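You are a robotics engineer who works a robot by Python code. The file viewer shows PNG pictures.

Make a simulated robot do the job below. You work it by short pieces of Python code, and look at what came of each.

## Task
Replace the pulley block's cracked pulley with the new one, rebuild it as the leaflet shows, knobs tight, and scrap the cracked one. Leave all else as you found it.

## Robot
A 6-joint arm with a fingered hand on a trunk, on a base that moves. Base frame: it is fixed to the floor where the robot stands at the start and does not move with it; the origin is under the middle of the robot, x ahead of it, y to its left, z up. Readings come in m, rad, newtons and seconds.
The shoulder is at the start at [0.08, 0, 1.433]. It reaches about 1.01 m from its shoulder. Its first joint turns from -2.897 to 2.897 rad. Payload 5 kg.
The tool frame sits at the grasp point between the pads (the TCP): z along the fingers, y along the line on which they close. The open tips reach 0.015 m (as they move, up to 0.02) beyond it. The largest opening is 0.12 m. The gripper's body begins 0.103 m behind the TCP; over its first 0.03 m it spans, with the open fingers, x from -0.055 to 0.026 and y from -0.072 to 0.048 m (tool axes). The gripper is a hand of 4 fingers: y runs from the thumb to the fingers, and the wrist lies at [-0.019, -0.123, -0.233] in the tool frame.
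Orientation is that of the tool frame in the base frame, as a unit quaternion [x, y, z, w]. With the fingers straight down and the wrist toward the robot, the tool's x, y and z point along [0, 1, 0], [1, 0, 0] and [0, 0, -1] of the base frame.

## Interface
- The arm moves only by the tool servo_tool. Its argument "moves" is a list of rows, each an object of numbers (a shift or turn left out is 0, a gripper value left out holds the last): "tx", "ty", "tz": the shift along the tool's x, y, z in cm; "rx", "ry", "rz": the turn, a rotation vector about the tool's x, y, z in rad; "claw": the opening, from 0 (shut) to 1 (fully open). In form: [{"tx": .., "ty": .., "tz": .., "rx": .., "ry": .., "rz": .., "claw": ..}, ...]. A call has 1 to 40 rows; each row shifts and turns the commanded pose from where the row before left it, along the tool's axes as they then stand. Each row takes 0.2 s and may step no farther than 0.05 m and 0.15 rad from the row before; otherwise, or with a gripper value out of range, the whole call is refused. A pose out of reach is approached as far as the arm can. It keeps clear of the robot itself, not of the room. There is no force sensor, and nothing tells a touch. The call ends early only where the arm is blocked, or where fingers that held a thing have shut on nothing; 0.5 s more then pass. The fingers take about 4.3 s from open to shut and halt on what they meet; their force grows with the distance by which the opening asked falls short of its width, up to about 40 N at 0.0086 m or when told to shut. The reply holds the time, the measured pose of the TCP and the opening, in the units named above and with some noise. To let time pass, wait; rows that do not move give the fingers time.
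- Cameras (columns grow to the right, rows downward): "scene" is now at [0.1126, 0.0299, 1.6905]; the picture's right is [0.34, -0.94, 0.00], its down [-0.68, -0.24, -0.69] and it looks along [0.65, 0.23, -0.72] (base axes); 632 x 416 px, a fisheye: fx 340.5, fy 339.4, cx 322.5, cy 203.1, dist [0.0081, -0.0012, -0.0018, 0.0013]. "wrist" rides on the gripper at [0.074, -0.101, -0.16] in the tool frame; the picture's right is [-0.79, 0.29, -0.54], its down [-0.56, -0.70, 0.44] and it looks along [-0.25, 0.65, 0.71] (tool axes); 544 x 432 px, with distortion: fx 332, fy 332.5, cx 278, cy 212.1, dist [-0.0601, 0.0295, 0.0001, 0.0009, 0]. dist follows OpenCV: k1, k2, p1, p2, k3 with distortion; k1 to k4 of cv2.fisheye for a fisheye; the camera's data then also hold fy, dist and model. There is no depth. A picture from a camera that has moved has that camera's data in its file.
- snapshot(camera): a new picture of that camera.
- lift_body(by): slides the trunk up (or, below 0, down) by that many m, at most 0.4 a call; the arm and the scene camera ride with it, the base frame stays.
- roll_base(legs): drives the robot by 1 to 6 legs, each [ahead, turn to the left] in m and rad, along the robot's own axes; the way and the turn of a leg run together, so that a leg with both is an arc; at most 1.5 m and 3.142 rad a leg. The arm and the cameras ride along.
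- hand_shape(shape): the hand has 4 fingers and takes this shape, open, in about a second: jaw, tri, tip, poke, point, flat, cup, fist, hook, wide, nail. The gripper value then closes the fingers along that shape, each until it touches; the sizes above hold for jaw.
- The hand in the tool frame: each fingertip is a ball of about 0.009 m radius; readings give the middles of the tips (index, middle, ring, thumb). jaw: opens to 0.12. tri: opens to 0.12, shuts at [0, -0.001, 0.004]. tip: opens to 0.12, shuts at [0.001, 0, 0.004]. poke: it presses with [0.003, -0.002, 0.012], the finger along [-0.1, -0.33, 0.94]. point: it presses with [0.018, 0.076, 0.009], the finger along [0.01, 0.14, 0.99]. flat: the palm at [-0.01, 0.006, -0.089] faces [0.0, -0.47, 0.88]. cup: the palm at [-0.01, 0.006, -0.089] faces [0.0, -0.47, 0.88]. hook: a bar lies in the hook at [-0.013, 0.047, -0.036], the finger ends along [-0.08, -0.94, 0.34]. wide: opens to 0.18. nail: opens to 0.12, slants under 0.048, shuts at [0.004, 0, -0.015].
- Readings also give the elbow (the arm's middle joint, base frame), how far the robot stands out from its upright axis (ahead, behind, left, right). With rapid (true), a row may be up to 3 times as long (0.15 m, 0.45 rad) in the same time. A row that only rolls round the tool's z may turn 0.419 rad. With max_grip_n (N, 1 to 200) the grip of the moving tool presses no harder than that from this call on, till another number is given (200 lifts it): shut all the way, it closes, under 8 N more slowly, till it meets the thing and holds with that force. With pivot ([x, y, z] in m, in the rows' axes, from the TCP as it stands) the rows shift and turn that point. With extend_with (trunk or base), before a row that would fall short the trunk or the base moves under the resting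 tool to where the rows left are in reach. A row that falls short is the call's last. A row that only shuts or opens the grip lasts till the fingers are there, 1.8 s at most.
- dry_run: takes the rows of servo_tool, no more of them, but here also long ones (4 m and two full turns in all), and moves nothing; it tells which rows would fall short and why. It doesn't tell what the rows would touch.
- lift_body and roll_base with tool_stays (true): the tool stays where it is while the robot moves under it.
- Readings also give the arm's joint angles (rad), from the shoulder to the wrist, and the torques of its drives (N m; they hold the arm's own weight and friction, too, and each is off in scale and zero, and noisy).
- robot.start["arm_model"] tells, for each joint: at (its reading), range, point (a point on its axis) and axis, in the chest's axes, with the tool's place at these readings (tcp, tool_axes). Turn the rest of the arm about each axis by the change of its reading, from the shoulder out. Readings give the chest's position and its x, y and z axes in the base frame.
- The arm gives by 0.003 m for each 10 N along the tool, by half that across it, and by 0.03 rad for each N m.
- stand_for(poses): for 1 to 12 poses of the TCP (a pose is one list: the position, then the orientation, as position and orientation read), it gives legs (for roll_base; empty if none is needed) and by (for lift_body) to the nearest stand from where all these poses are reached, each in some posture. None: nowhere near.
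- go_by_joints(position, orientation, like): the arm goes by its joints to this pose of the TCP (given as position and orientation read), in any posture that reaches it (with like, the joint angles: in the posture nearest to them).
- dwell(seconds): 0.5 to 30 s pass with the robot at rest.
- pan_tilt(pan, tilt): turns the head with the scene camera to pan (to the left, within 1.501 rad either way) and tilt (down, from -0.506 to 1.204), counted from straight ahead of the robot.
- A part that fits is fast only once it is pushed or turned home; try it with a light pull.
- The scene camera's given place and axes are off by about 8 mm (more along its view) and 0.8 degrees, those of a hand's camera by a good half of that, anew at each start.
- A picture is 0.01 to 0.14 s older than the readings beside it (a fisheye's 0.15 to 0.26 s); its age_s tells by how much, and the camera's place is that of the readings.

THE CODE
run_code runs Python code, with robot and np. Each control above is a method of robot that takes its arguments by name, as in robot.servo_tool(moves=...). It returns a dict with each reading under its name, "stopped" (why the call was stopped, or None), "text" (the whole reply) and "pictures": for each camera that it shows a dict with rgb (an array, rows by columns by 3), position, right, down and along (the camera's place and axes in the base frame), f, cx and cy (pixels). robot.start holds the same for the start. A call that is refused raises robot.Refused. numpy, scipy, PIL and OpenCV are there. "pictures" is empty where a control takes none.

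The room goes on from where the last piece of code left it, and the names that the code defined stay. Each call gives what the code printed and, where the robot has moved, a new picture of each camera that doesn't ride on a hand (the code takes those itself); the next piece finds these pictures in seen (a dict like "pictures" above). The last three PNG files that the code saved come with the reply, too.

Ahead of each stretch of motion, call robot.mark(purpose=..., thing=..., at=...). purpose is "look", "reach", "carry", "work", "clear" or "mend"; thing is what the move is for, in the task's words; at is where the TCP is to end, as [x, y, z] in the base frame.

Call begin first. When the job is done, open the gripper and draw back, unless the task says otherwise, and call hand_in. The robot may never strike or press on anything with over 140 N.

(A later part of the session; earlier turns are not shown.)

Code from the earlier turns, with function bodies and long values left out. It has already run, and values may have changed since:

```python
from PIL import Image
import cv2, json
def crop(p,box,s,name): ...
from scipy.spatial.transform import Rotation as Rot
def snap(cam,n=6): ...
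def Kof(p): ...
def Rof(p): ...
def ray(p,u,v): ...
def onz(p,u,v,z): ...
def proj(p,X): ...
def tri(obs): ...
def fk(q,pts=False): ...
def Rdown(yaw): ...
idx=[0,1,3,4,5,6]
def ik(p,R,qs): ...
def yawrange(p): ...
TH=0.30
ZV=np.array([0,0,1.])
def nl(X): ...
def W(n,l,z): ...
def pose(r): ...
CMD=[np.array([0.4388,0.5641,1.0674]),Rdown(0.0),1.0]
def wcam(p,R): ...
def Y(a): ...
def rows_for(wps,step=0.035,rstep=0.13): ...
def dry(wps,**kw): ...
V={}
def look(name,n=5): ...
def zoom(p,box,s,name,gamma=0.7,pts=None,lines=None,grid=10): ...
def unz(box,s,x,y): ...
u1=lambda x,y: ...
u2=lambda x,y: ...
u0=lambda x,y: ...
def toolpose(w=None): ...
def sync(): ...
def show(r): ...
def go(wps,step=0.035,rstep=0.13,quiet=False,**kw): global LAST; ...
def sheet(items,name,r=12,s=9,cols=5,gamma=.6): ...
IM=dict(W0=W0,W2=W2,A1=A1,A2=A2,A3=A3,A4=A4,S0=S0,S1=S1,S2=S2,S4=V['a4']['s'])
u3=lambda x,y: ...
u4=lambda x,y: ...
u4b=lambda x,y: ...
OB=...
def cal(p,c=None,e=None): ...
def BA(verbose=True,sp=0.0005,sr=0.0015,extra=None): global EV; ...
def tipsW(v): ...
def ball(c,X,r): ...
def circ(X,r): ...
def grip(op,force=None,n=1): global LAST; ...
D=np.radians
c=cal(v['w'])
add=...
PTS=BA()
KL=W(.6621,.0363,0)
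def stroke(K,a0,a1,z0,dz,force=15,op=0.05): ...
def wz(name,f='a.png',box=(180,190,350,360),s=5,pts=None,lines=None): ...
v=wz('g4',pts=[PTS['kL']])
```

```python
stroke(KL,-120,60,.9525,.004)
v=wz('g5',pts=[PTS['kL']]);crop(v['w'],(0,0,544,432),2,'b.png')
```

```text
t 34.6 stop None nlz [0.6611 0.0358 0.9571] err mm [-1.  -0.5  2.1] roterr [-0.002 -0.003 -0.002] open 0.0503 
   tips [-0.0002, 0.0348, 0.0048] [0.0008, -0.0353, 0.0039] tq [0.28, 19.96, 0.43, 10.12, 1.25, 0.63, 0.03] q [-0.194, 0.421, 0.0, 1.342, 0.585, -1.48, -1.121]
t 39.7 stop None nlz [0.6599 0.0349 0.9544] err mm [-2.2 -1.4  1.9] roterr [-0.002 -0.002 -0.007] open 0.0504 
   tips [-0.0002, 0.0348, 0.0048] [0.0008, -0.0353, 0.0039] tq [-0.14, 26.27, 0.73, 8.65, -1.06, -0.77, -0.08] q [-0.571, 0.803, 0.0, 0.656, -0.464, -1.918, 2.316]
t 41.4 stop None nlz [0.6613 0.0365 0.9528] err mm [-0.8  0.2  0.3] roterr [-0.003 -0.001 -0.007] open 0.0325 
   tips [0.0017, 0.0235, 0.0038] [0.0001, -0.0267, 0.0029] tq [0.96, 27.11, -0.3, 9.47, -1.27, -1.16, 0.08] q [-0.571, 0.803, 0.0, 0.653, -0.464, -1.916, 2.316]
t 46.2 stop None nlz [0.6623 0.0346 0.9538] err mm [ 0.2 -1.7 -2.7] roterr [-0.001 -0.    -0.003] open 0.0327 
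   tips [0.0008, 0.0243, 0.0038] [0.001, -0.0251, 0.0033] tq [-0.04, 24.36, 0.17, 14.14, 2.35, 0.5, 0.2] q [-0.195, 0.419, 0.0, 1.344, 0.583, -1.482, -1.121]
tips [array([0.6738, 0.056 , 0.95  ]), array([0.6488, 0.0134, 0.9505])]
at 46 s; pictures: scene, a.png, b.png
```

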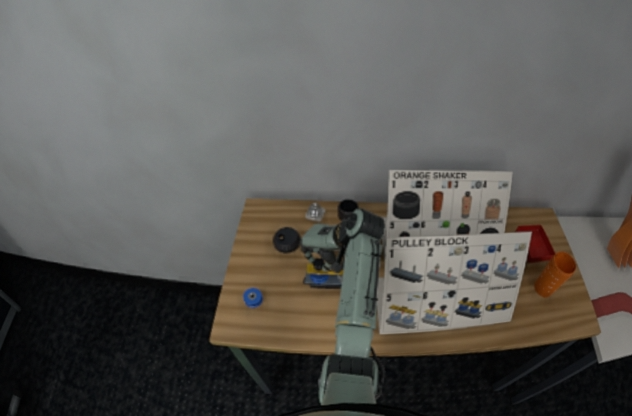

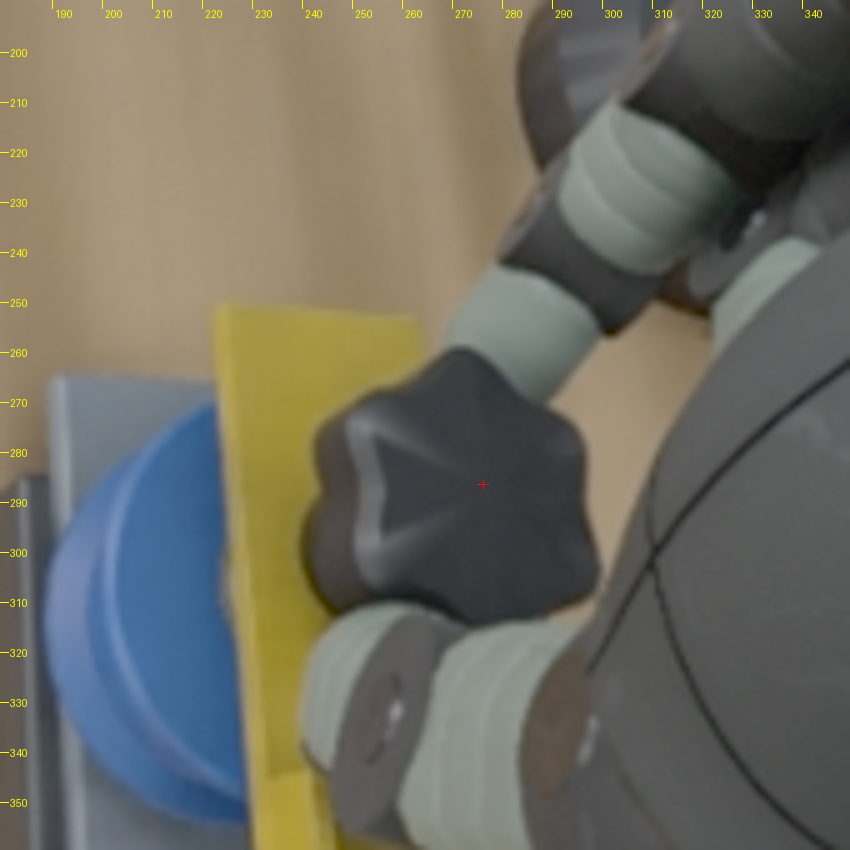

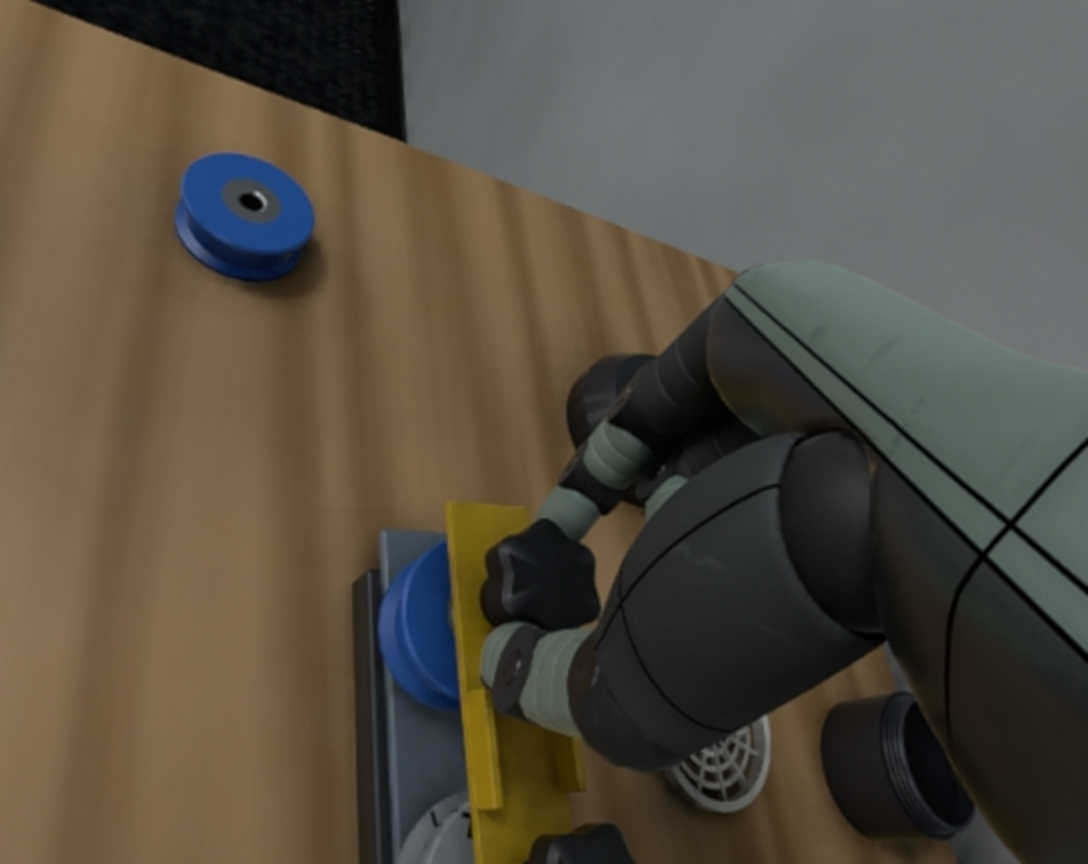

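```python
turnL=450
for i in range(2):
    r=stroke(KL,-120,60,.953+.0006*i,.004);turnL+=180
    v=wz('gL%d'%turnL,pts=[PTS['kL']]);print(turnL)
    if r['joint torques'][3]<12.2: break
```

```text
t 47.8 stop None nlz [0.6597 0.036  0.9581] err mm [-2.4 -0.3  1.6] roterr [-0.002  0.001 -0.004] open 0.0499 
   tips [0.0005, 0.0342, 0.0055] [0.0, -0.035, 0.0032] tq [0.67, 20.63, 0.25, 10.7, 1.26, 0.61, 0.07] q [-0.195, 0.421, 0.0, 1.351, 0.581, -1.489, -1.114]
t 53.0 stop None nlz [0.6597 0.035  0.9528] err mm [-2.4 -1.3 -0.2] roterr [-0.002  0.    -0.005] open 0.0503 
   tips [0.0005, 0.0342, 0.0055] [0.0002, -0.0347, 0.003] tq [-0.1, 25.47, 0.51, 8.51, -1.06, -0.93, 0.1] q [-0.571, 0.799, 0.0, 0.661, -0.464, -1.92, 2.314]
t 54.9 stop None nlz [0.6599 0.0355 0.9526] err mm [-2.2 -0.8 -0.4] roterr [-0.002  0.    -0.004] open 0.0307 
   tips [0.0008, 0.0222, 0.0052] [-0.0001, -0.0258, 0.0021] tq [0.73, 27.2, 0.16, 9.27, -1.19, -0.76, 0.13] q [-0.571, 0.799, 0.0, 0.66, -0.464, -1.92, 2.314]
t 59.7 stop None nlz [0.6619 0.0352 0.9558] err mm [-0.2 -1.1 -1.2] roterr [-0.006 -0.004 -0.006] open 0.0288 
   tips [0.0005, 0.023, 0.0053] [0.0004, -0.0252, 0.0037] tq [0.34, 24.05, 0.88, 13.2, 2.15, 0.15, 0.16] q [-0.195, 0.415, 0.0, 1.351, 0.578, -1.477, -1.117]
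tips [array([0.6731, 0.0553, 0.9504]), array([0.6489, 0.0136, 0.9522])]
630
t 61.3 stop None nlz [0.6615 0.0353 0.9582] err mm [-0.6 -1.   1.2] roterr [-0.004 -0.005 -0.009] open 0.0499 
   tips [0.0005, 0.0339, 0.0058] [0.0002, -0.035, 0.0036] tq [0.73, 20.2, 0.77, 11.0, 1.31, 0.55, -0.08] q [-0.195, 0.417, 0.0, 1.354, 0.578, -1.48, -1.112]
t 66.1 stop None nlz [0.6593 0.0357 0.9539] err mm [-2.8 -0.6  0.3] roterr [-0.005 -0.002 -0.003] open 0.0499 
   tips [0.0005, 0.0339, 0.0058] [0.0002, -0.035, 0.0036] tq [0.34, 26.52, 0.46, 9.93, -0.85, -0.99, -0.04] q [-0.572, 0.794, 0.0, 0.674, -0.469, -1.923, 2.311]
t 67.8 stop None nlz [0.6589 0.0356 0.9525] err mm [-3.2 -0.7 -1.1] roterr [-0.003 -0.002 -0.005] open 0.0304 
   tips [0.0006, 0.023, 0.005] [0.0006, -0.0266, 0.0033] tq [1.0, 26.98, 0.5, 8.63, -1.51, -0.96, 0.19] q [-0.572, 0.799, 0.0, 0.661, -0.464, -1.92, 2.314]
t 72.8 stop None nlz [0.6619 0.0351 0.9543] err mm [-0.2 -1.2 -3.3] roterr [ 0.003 -0.004 -0.   ] open 0.0287 
   tips [0.0006, 0.0249, 0.0052] [-0.0006, -0.0245, 0.0027] tq [0.28, 23.32, 0.65, 12.44, 2.19, -0.09, 0.18] q [-0.19, 0.419, 0.0, 1.34, 0.59, -1.478, -1.127]
tips [array([0.6739, 0.0569, 0.9492]), array([0.6502, 0.0135, 0.9515])]
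810
at 73 s; pictures: scene, a.png
```

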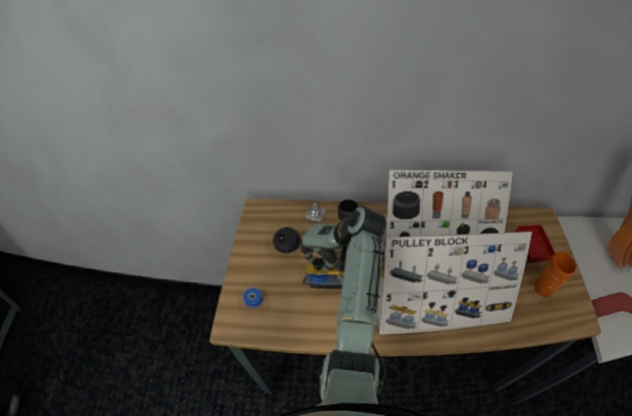

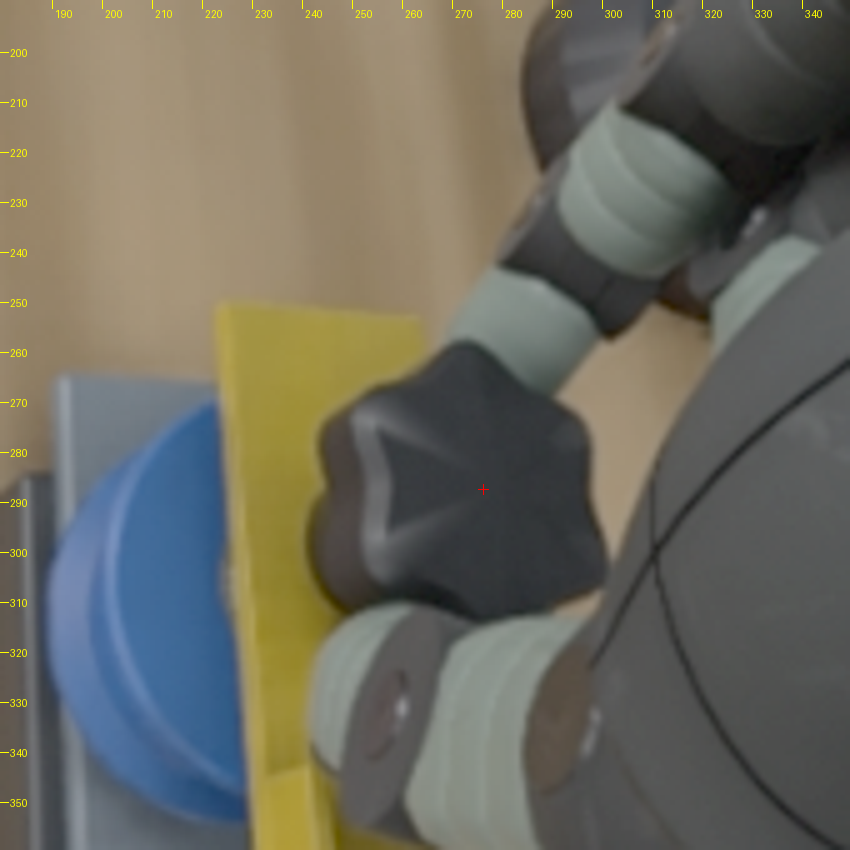

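```python
for i in range(2):
    r=stroke(KL,-120,60,.9515+turnL/360*.00125,.004);turnL+=180
    v=wz('gL%d'%turnL,pts=[PTS['kL']]);print(turnL)
    if r['joint torques'][4]<1.75: break
```

```text
t 74.5 stop None nlz [0.6619 0.0354 0.9569] err mm [-0.2 -0.9 -0.7] roterr [ 0.003 -0.005 -0.001] open 0.0484 
   tips [0.0001, 0.0341, 0.0046] [-0.0004, -0.035, 0.0037] tq [0.05, 20.79, 0.73, 10.17, 1.16, 0.56, 0.19] q [-0.192, 0.419, 0.0, 1.347, 0.588, -1.484, -1.121]
t 79.4 stop None nlz [0.6594 0.0347 0.9561] err mm [-2.7 -1.6  1.8] roterr [-0.002 -0.005 -0.004] open 0.0485 
   tips [0.0001, 0.0341, 0.0046] [-0.0004, -0.035, 0.0037] tq [0.38, 25.34, 0.45, 9.09, -0.87, -0.8, 0.09] q [-0.569, 0.792, 0.0, 0.686, -0.468, -1.93, 2.306]
t 80.9 stop None nlz [0.6593 0.0347 0.9554] err mm [-2.8 -1.6  1.1] roterr [-0.001 -0.001 -0.005] open 0.031 
   tips [0.0012, 0.0216, 0.0049] [-0.0005, -0.0274, 0.0025] tq [0.32, 28.27, 0.58, 9.72, -1.01, -0.67, 0.14] q [-0.569, 0.791, 0.0, 0.686, -0.468, -1.929, 2.304]
t 85.7 stop None nlz [0.6625 0.0373 0.9584] err mm [0.4 1.  0.1] roterr [ 0.001 -0.01  -0.006] open 0.0284 
   tips [0.0007, 0.0231, 0.0053] [-0.0014, -0.0257, 0.0026] tq [2.16, 22.76, 0.35, 12.3, 1.2, 0.37, 0.01] q [-0.194, 0.412, 0.0, 1.36, 0.583, -1.478, -1.115]
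tips [array([0.6736, 0.0576, 0.9532]), array([0.6507, 0.0144, 0.9556])]
990
at 86 s; pictures: scene, a.png
```

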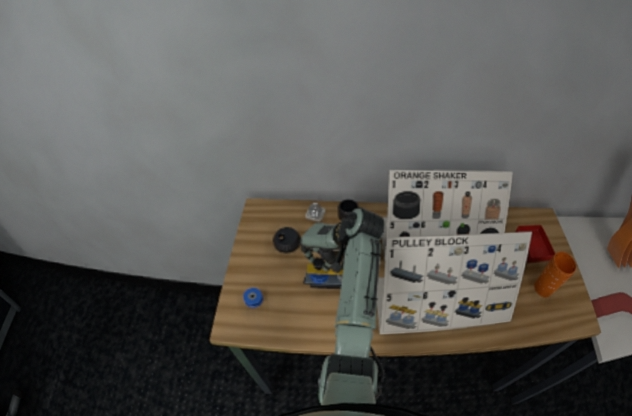

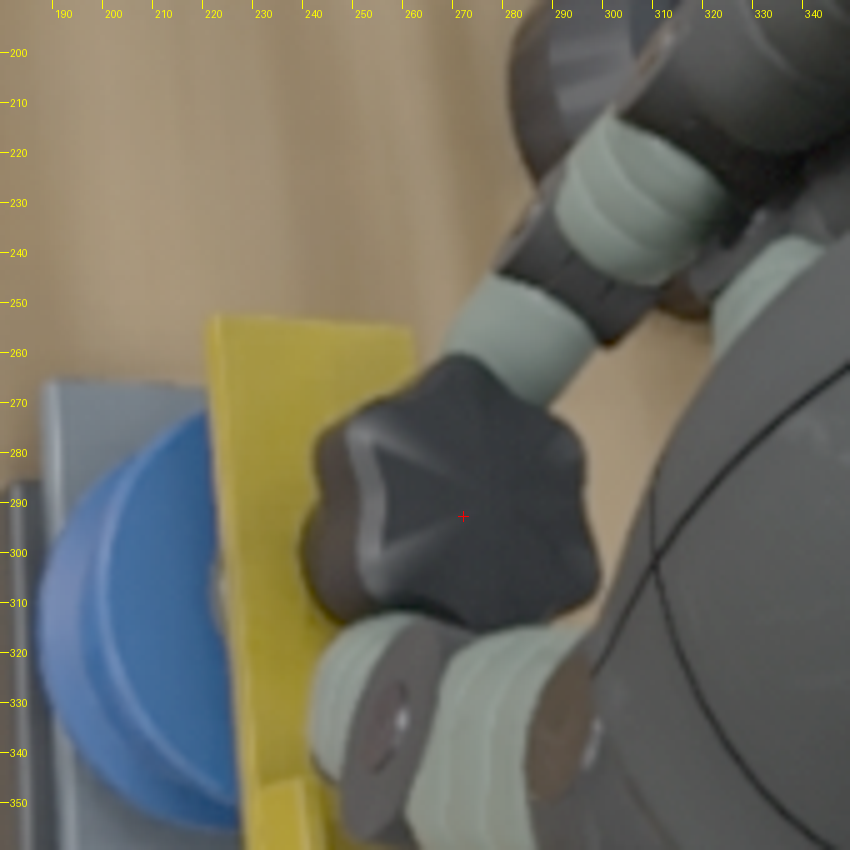

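```python
go([(CMD[0]+ZV*.003,None,0)])
v=wz('pullL',pts=[PTS['kL']])
```

```text
t 86.1 stop None nlz [0.6615 0.0367 0.9572] err mm [-0.6  0.4 -4.1] roterr [-0.005 -0.002 -0.003] open 0.0279 
   tips [0.0007, 0.0231, 0.0053] [-0.0014, -0.0257, 0.0026] tq [1.98, 25.15, -0.51, 14.41, 1.79, 0.42, 0.25] q [-0.195, 0.415, 0.0, 1.36, 0.581, -1.487, -1.114]
tips [array([0.6725, 0.057 , 0.9519]), array([0.6498, 0.0138, 0.9547])]
at 86 s; pictures: scene, a.png
```

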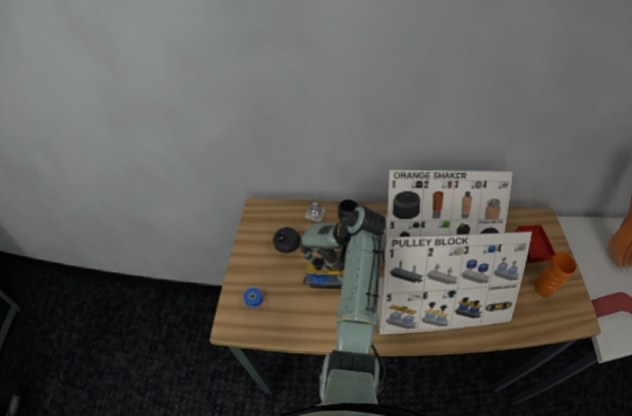

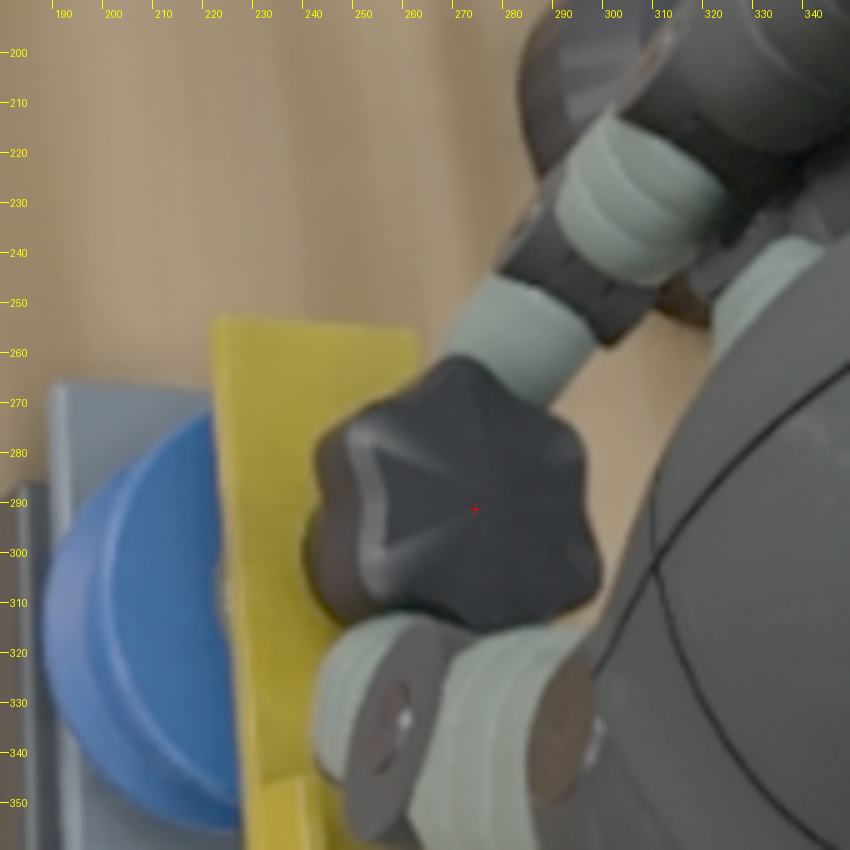

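```python
def shift(a,b,box,m=14):
    g=lambda p:cv2.GaussianBlur(np.sqrt(p['rgb'].astype(np.float32)),(0,0),.7)
    A=g(a)[box[1]:box[3],box[0]:box[2]];B=g(b)[box[1]-m:box[3]+m,box[0]-m:box[2]+m]
    R=cv2.matchTemplate(B,A,cv2.TM_CCOEFF_NORMED);y,x=np.unravel_index(R.argmax(),R.shape)
    sub=lambda l,c,r:0.5*(l-r)/(l-2*c+r)
    dx=sub(*R[y,x-1:x+2]) if 0<x<2*m else 0;dy=sub(*R[y-1:y+2,x]) if 0<y<2*m else 0
    return np.array([x+dx-m,y+dy-m])
def riseL(k):
    a,b=V['g4']['w'],V[k]['w'];d=shift(a,b,(238,268,268,305))-shift(a,b,(218,244,250,262));return d,d@np.array([.9,-.5])/1.06
for k in ['g5','gL630','gL810','gL990','pullL']:print(k,riseL(k))
for i in range(3):
    r=stroke(KL,-120,60,.9505+turnL/360*.00125,.005);turnL+=180
    v=wz('gL%d'%turnL,pts=[PTS['kL']]);d,h=riseL('gL%d'%turnL);print(turnL,d,h,(turnL-270)/360*1.25)
    if h>(turnL-270)/360*1.25+1.0 or r['joint torques'][3]<11.8: break
```

```text
g5 (array([ 0.9386, -0.383 ]), np.float64(0.9775391544373531))
gL630 (array([ 1.401 , -0.1954]), np.float64(1.2817182511372387))
gL810 (array([ 1.7207, -1.1197]), np.float64(1.9891569048236561))
gL990 (array([ 2.7692, -0.6979]), np.float64(2.6803726105476327))
pullL (array([ 1.9979, -0.5483]), np.float64(1.9549756954019921))
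t 87.8 stop None nlz [0.6607 0.0351 0.9635] err mm [-1.4 -1.2  2.2] roterr [-0.001 -0.001 -0.006] open 0.0523 
   tips [-0.0005, 0.0347, 0.0043] [0.0002, -0.0352, 0.0036] tq [0.33, 20.3, 0.16, 10.4, 1.29, 0.42, 0.04] q [-0.194, 0.419, 0.0, 1.367, 0.581, -1.499, -1.105]
t 92.6 stop None nlz [0.6593 0.0348 0.9557] err mm [-2.8 -1.5  1.8] roterr [-0.005  0.    -0.004] open 0.0521 
   tips [-0.0005, 0.0347, 0.0043] [0.0002, -0.0352, 0.0036] tq [1.31, 25.61, -0.36, 9.14, -0.75, -0.94, 0.08] q [-0.571, 0.796, 0.0, 0.677, -0.469, -1.932, 2.307]
t 94.7 stop None nlz [0.6591 0.0352 0.9562] err mm [-3.  -1.1  2.3] roterr [-0.003  0.001 -0.   ] open 0.0296 
   tips [0.0004, 0.023, 0.0055] [0.0007, -0.0261, 0.0026] tq [0.37, 25.57, 0.43, 9.04, -1.01, -0.83, 0.06] q [-0.571, 0.796, 0.0, 0.679, -0.469, -1.932, 2.302]
t 99.5 stop None nlz [0.6619 0.0356 0.9581] err mm [-0.2 -0.7 -0.8] roterr [ 0.002 -0.005 -0.003] open 0.0294 
   tips [0.0004, 0.023, 0.0055] [0.0007, -0.0249, 0.0028] tq [0.98, 22.04, 0.62, 12.57, 1.45, -0.3, 0.12] q [-0.192, 0.417, 0.0, 1.356, 0.588, -1.485, -1.117]
tips [array([0.6732, 0.0557, 0.9527]), array([0.6488, 0.0145, 0.9552])]
1170 [ 2.786  -1.5975] 3.119038458702699 3.125
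t 101.0 stop None nlz [0.6606 0.0354 0.9612] err mm [-1.5 -0.9  2.3] roterr [ 0.001 -0.002 -0.008] open 0.05 
   tips [-0.0006, 0.0332, 0.0053] [0.0005, -0.0352, 0.0029] tq [-0.8, 19.35, 0.34, 10.83, 1.16, 0.63, 0.15] q [-0.192, 0.417, 0.0, 1.361, 0.585, -1.494, -1.108]
t 105.7 stop None nlz [0.661  0.0329 0.9574] err mm [-1.1 -3.4  2.8] roterr [-0.006 -0.005 -0.009] open 0.0506 
   tips [-0.0006, 0.0332, 0.0053] [0.0005, -0.0352, 0.0029] tq [0.65, 25.2, 0.17, 9.42, -0.92, -0.91, 0.09] q [-0.571, 0.792, 0.0, 0.686, -0.468, -1.934, 2.313]
t 107.4 stop None nlz [0.662  0.0352 0.9577] err mm [-0.1 -1.1  3.1] roterr [-0.001 -0.005 -0.006] open 0.0299 
   tips [0.0015, 0.0225, 0.005] [0.0, -0.0256, 0.0028] tq [1.01, 26.82, -0.37, 9.27, -1.07, -0.58, 0.0] q [-0.571, 0.792, 0.0, 0.688, -0.468, -1.934, 2.307]
t 112.3 stop None nlz [0.6621 0.0353 0.9582] err mm [-0.  -1.  -1.3] roterr [ 0.    -0.004 -0.001] open 0.0289 
   tips [0.0013, 0.0235, 0.0045] [-0.0002, -0.0242, 0.0028] tq [1.3, 21.48, 0.13, 12.54, 1.13, 0.15, 0.08] q [-0.192, 0.417, 0.0, 1.358, 0.586, -1.489, -1.117]
tips [array([0.6727, 0.0563, 0.9538]), array([0.6501, 0.0143, 0.9554])]
1350 [ 2.8852 -1.7663] 3.2828548828684636 3.75
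t 114.0 stop None nlz [0.6606 0.0352 0.9607] err mm [-1.5 -1.1  1.1] roterr [-0.    -0.006 -0.007] open 0.0517 
   tips [0.0001, 0.0333, 0.0048] [0.0001, -0.036, 0.0028] tq [-0.46, 20.16, 0.31, 10.19, 1.2, 0.51, 0.09] q [-0.194, 0.415, 0.0, 1.365, 0.583, -1.492, -1.11]
t 118.8 stop None nlz [0.6595 0.0353 0.9564] err mm [-2.6 -1.   1.3] roterr [-0.004 -0.005 -0.01 ] open 0.0517 
   tips [0.0001, 0.0333, 0.0048] [0.0001, -0.036, 0.0028] tq [-0.12, 25.67, 0.36, 9.44, -0.88, -0.91, 0.07] q [-0.572, 0.794, 0.0, 0.682, -0.468, -1.932, 2.314]
t 120.7 stop None nlz [0.6592 0.0355 0.9566] err mm [-2.9 -0.8  1.5] roterr [-0.003 -0.004 -0.007] open 0.0306 
   tips [0.0009, 0.0229, 0.0054] [-0.0005, -0.0257, 0.0034] tq [0.3, 25.88, 0.55, 8.93, -1.14, -0.8, 0.13] q [-0.572, 0.794, 0.0, 0.682, -0.466, -1.932, 2.309]
t 125.6 stop None nlz [0.6599 0.037  0.9607] err mm [-2.2  0.7  0.5] roterr [-0.004 -0.008 -0.003] open 0.0296 
   tips [0.0016, 0.0236, 0.0053] [-0.0002, -0.0245, 0.0028] tq [0.99, 20.83, 0.1, 10.85, 1.28, 0.49, 0.03] q [-0.195, 0.414, 0.0, 1.37, 0.579, -1.492, -1.11]
tips [array([0.6704, 0.0582, 0.9554]), array([0.6478, 0.0157, 0.9579])]
1530 [ 3.6971 -2.4146] 4.278056067678164 4.375
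at 126 s; pictures: scene, a.png
```

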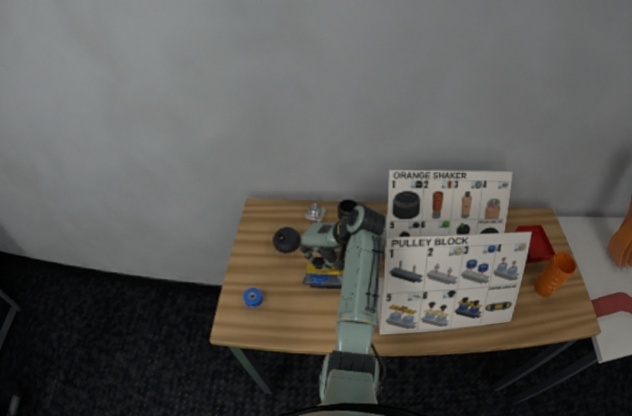

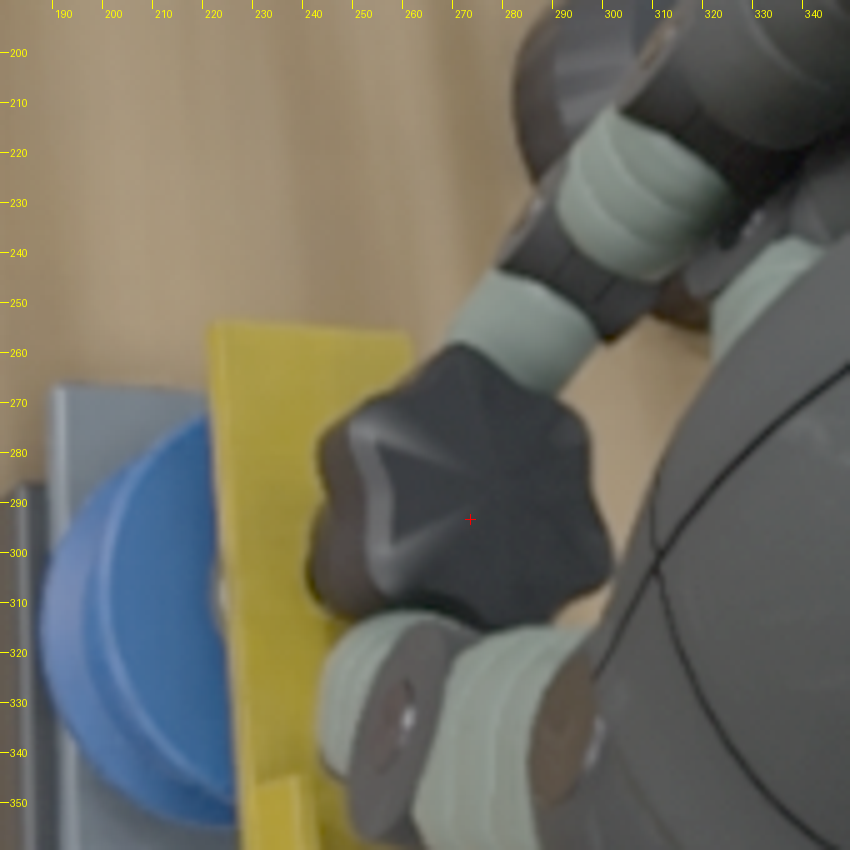

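```python
robot.mark(purpose='carry',thing='left knob of the pulley block',at=W(.56,.12,.875).tolist())
go([(CMD[0]+ZV*.004,None,0)])
v=wz('pullL2',pts=[PTS['kL']]);print(riseL('pullL2'))
```

```text
t 126.3 stop None nlz [0.6599 0.035  0.9652] err mm [-2.2 -1.3  1. ] roterr [-0.004 -0.005 -0.007] open 0.0299 
   tips [0.0011, 0.0225, 0.0053] [-0.0004, -0.0249, 0.0026] tq [0.19, 20.67, -0.23, 10.5, 1.24, 0.56, 0.23] q [-0.195, 0.417, 0.0, 1.377, 0.578, -1.501, -1.101]
tips [array([0.6704, 0.0549, 0.9599]), array([0.6477, 0.0133, 0.9626])]
(array([ 5.5656, -4.9793]), np.float64(7.07424230065267))
at 126 s; pictures: scene, a.png
```

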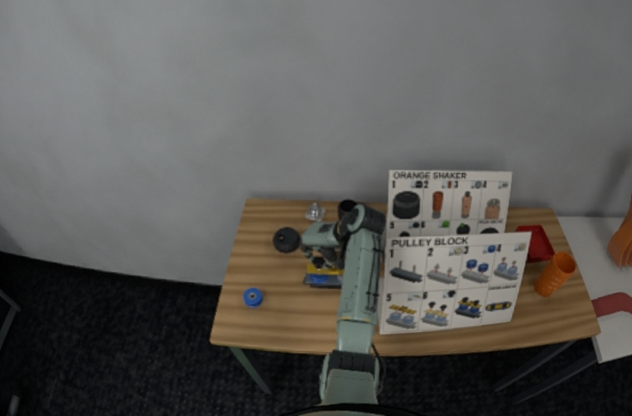

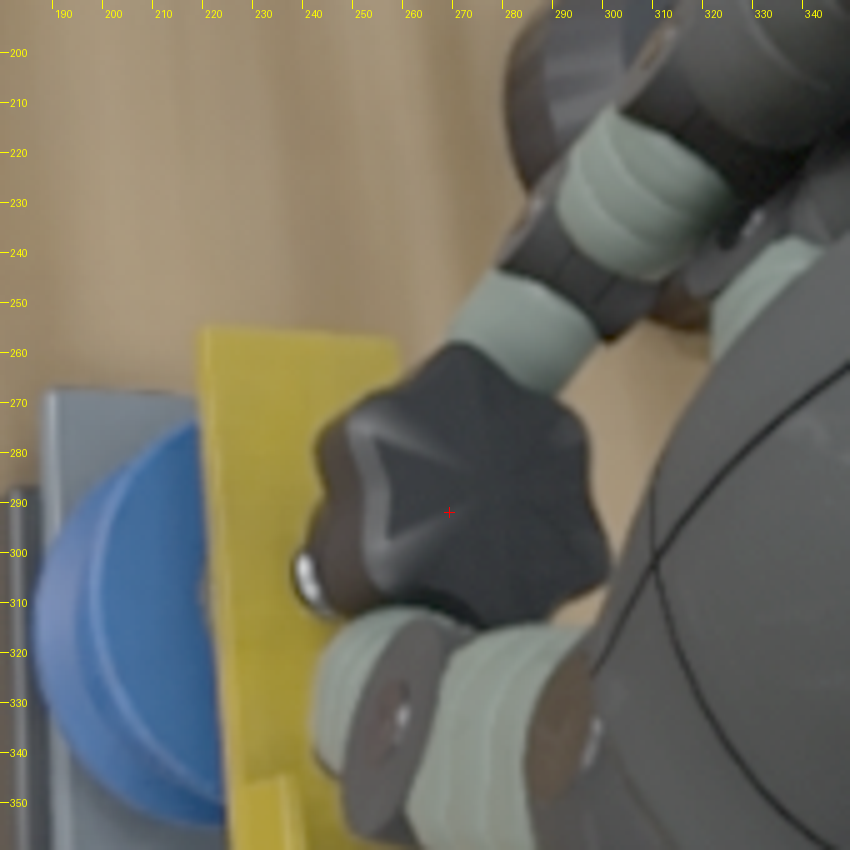

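```python
IM['G4']=V['g4']['w']
add=dict(G4=dict(new=(128,100.6),pLF=(225.3,250),pLB=(264.3,252.6),TL=(368.5,136)))
del add['G4']['TL']
for k in add:
    for n in add[k]: OB[n][k]=add[k][n]
PTS=BA()
def C(k): return cal(IM[k],None,EV[k])
N=PTS['new']
def montage(ims,name):
    S=Image.new('RGB',(sum(i.width+4 for i in ims),max(i.height for i in ims)));x=0
    for i in ims:S.paste(i,(x,0));x+=i.width+4
    S.save(name)
def around(c,X,r,s,**kw):
    u,v=proj(c,X)[0];return zoom(c,(u-r,v-r,u+r,v+r),s,None,.55,**kw)
L=[circ(N,.028),circ(N-ZV*.026,.028),circ(N,.011),circ(N,.0045)]
montage([around(C('G4'),N-ZV*.012,45,6,lines=L),around(C('A1'),N-ZV*.012,38,7,lines=L)],'a.png')
montage([around(C('A2'),N-ZV*.012,45,6,lines=L),around(C('A3'),N-ZV*.012,45,6,lines=L)],'b.png')
ims=[]
for k in ['a2','a5']:
    c=cal(V[k]['w']);T=tipsW(V[k]);ims+=[around(c,X,28,5,lines=[ball(c,X,.009),[X,X-ZV*.005]]) for X in T]
montage(ims,'c.png')
```

```text
w [-0.0004 -0.0029  0.0006  0.002   0.0041 -0.0004] [0.0016 0.0014 0.002  0.002  0.0018 0.002 ]
s [ 0.0104 -0.0001  0.0039 -0.004  -0.0157  0.0045] [0.0025 0.0029 0.0029 0.0028 0.0026 0.0022]
rms {'A1': 0.57, 'A2': 0.31, 'A3': 0.34, 'A4': 0.42, 'A5': 0.34, 'G2': 0.52, 'G3': 0.58, 'G4': 0.29, 'S0': 0.29, 'S1': 0.32, 'S4': 0.28, 'W0': 0.06, 'W2': 0.05}
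kL [0.6615 0.0361 0.9506] [0.4 0.6 3. ]
kR [ 0.6613 -0.0486  0.9505] [0.5 0.9 3. ]
pLB [0.6784 0.0712 0.92  ] [0.3 0.4 2.9]
pLF [0.6457 0.071  0.9209] [0.3 0.4 2.9]
tabB [0.6739 0.0852 0.8469] [0.3 0.4 3. ]
tabF [0.6501 0.0851 0.846 ] [0.3 0.4 3. ]
l2BL [ 0.7427 -0.1737  0.85  ] [1.1 2.4 3.6]
l2foot [ 0.932  -0.1601  0.8522] [1.8 1.5 3.5]
strain [ 0.8206 -0.0122  0.8701] [0.8 0.7 3.2]
TL [1.013  0.3403 0.8485] [1.4 1.1 3.2]
leafTL [ 0.6367 -0.1359  1.1116] [0.7 1.1 2.9]
new [0.5846 0.2338 0.8691] [0.5 0.6 3. ]
spout [0.8012 0.1692 0.8914] [0.5 0.5 3. ]
leafTR [ 0.6599 -0.5607  1.1116] [2.  2.4 3.3]
leafBL [ 0.4876 -0.1471  0.8483] [ 7.4  1.2 16. ]
at 126 s; pictures: a.png, b.png, c.png
```

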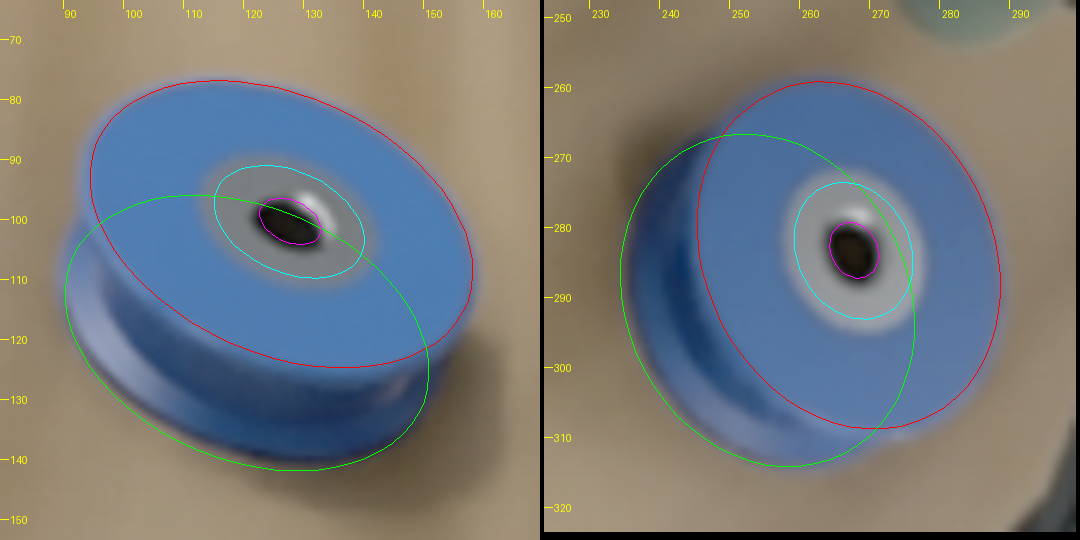

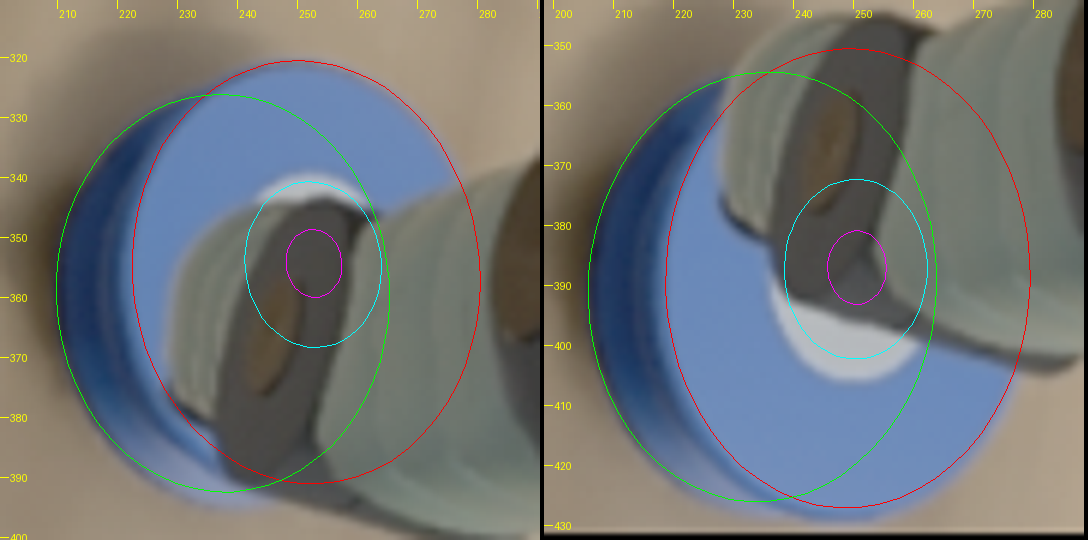

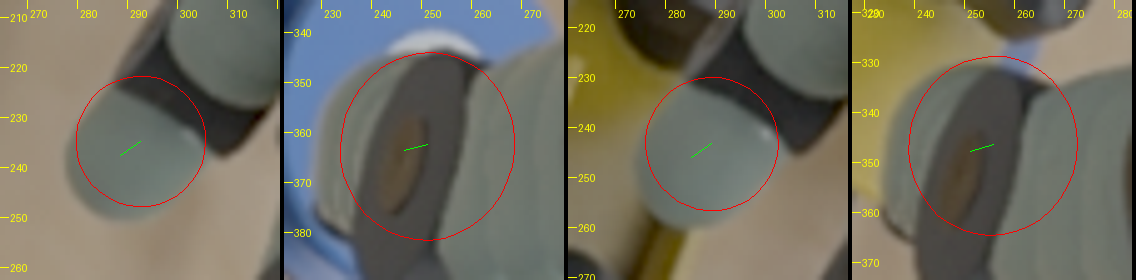

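```python
PKL=W(.575,.15,0)
robot.mark(purpose='carry',thing='left knob of the pulley block',at=(PKL+ZV*.8795).tolist())
go([(KL+ZV*.985,None,0,.012),(W(.625,.085,.98),Y(D(25)),0),(W(.585,.135,.945),Y(D(-15)),0),(PKL+ZV*.90,Y(D(-30)),0,.02),(PKL+ZV*.883,None,0,.009)],rstep=.14)
v=wz('pk1',box=(200,210,340,360),s=6)
go([(PKL+ZV*.8795,None,0,.002)])
v=wz('pk2','b.png',box=(200,210,340,360),s=6)
```

```text
t 130.1 stop None nlz [0.5758 0.1486 0.8816] err mm [ 0.8 -1.4 -1.4] roterr [-0.005 -0.002 -0.004] open 0.0301 
   tips [0.0011, 0.0225, 0.0053] [-0.0004, -0.0249, 0.0026] tq [0.24, 15.25, 0.58, 11.29, -1.06, 0.85, 0.09] q [-0.82, 0.147, 0.0, 1.52, -0.569, -1.346, 1.084]
tips [array([0.5958, 0.1382, 0.8764]), array([0.5541, 0.1608, 0.8789])]
t 130.7 stop None nlz [0.5742 0.1481 0.8798] err mm [-0.8 -1.9  0.3] roterr [-0.007 -0.002 -0.004] open 0.0301 
   tips [0.0011, 0.0225, 0.0053] [-0.0004, -0.0249, 0.0026] tq [0.4, 15.17, -0.44, 10.93, -1.06, 0.76, 0.07] q [-0.82, 0.147, 0.0, 1.513, -0.571, -1.339, 1.087]
tips [array([0.5942, 0.1377, 0.8747]), array([0.5525, 0.1603, 0.8771])]
at 131 s; pictures: scene, a.png, b.png
```

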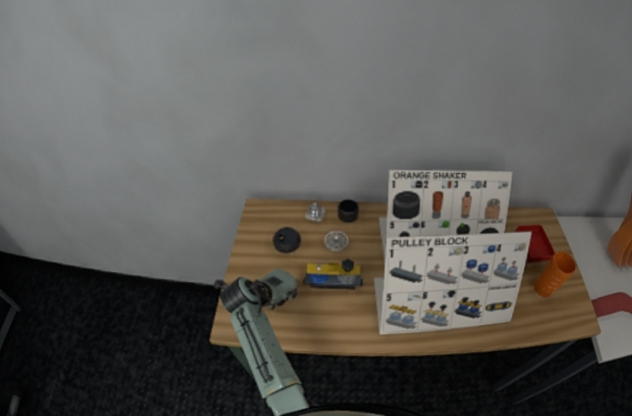

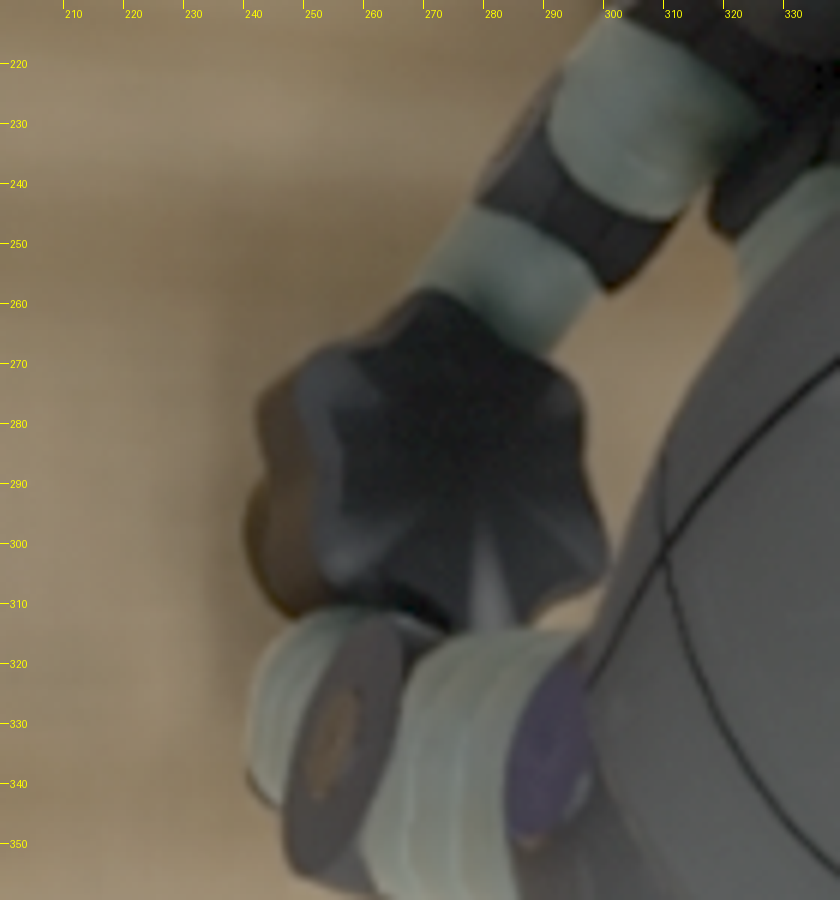

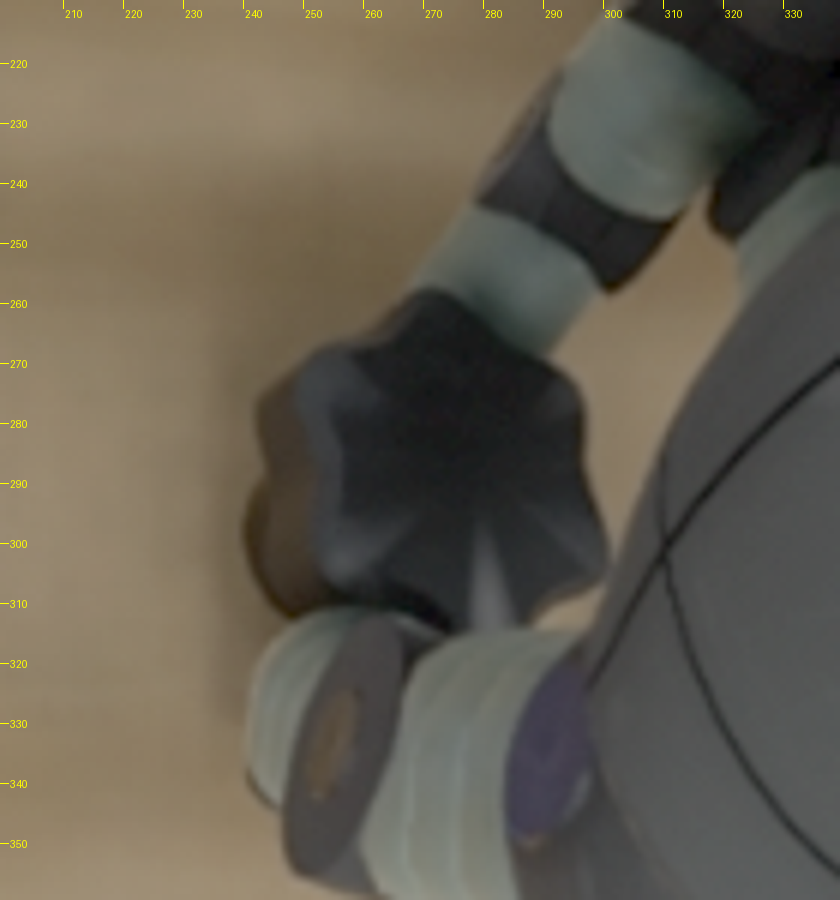

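```python
def jac(q):
    q=np.array(q);J=np.zeros((6,7));a,R=fk(q)
    for i in idx:
        q2=q.copy();q2[i]+=1e-5;b,R2=fk(q2);J[:3,i]=(b-a)/1e-5;J[3:,i]=Rot.from_matrix(R2@R.T).as_rotvec()/1e-5
    return J
SIG=np.array([.45,.5,1,.4,.1,.13,.07])
def force(r,r0):
    # force the hand exerts on the surroundings, relative to r0
    t0=np.mean([x['joint torques'] for x in r0],0) if isinstance(r0,list) else np.array(r0['joint torques'])
    d=np.array(r['joint torques'])-t0;A=jac(r['joint angles'])[:3].T
    return nl(np.linalg.lstsq(A[idx]/SIG[idx,None],d[idx]/SIG[idx],rcond=None)[0])
print(force(V['pk2']['r'],V['pk1']['r']))
def lower(zmin,base,dz=.0015,F=2.5):
    while CMD[0][2]>zmin+1e-5:
        r=go([(CMD[0]-ZV*min(dz,CMD[0][2]-zmin),None)],quiet=True);f=force(r,base);print(round(CMD[0][2],4),nl(np.array(r['position'])),'F',f.round(1),r['opening'])
        if f[2]<-F: return True
    return False
print(lower(.8745,[V['pk1']['r']]))
v=wz('pk3','b.png',box=(200,210,340,360),s=6)
```

```text
[ 0.0316 -0.2452 -0.5058]
0.878 [0.5741 0.1486 0.8776] F [ 0.4 -0.5 -0.7] 0.0301
0.8765 [0.5756 0.1492 0.8766] F [ 0.2 -0.1  0.5] 0.0301
0.875 [0.5744 0.1496 0.8754] F [-0.8 -0.2  1. ] 0.0301
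0.8745 [0.5745 0.1496 0.8755] F [-1.6 -0.4  1.9] 0.0301
False
tips [array([0.5951, 0.1388, 0.8697]), array([0.5534, 0.1614, 0.8722])]
at 133 s; pictures: scene, b.png
```

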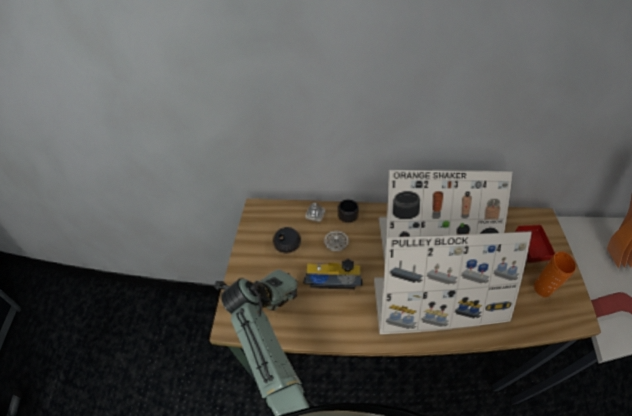

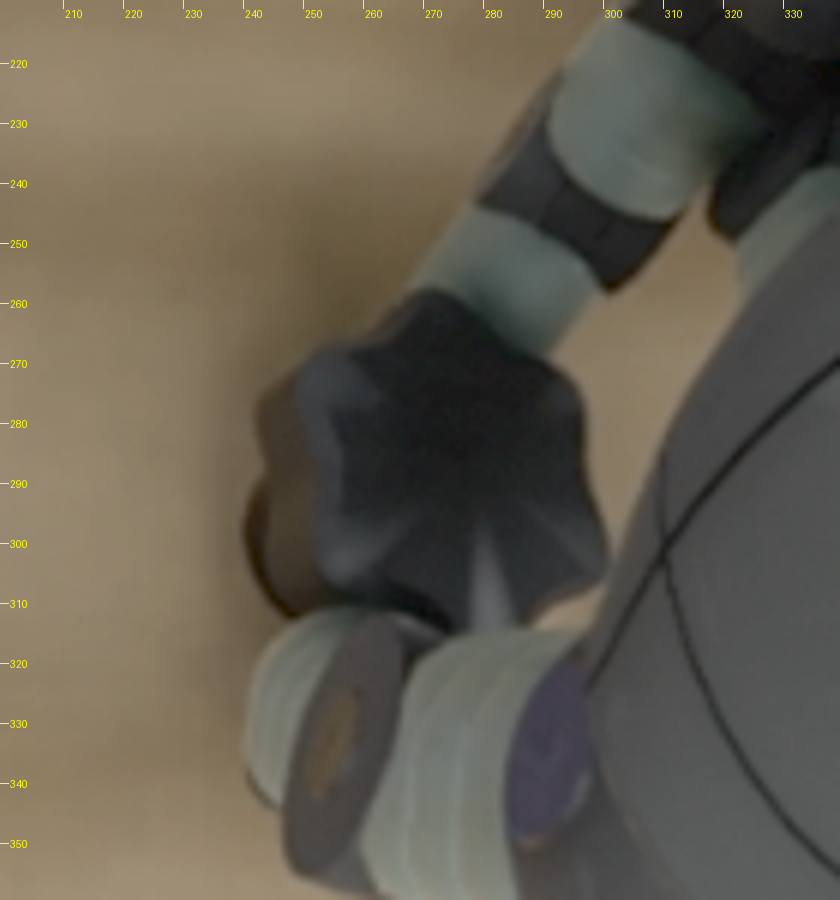

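```python
print(lower(.8700,[V['pk1']['r'],V['pk2']['r'],V['pk3']['r']]))
v=wz('pk4','b.png',box=(200,210,340,360),s=6);crop(v['w'],(0,0,544,432),2,'a.png')
```

```text
0.873 [0.5751 0.1475 0.8742] F [-0.6  0.2 -0.4] 0.0301
0.8715 [0.5746 0.1477 0.8738] F [ 2.4  0.4 -8. ] 0.0302
True
tips [array([0.5958, 0.1387, 0.8677]), array([0.5541, 0.1612, 0.87  ])]
at 134 s; pictures: scene, b.png, a.png
```

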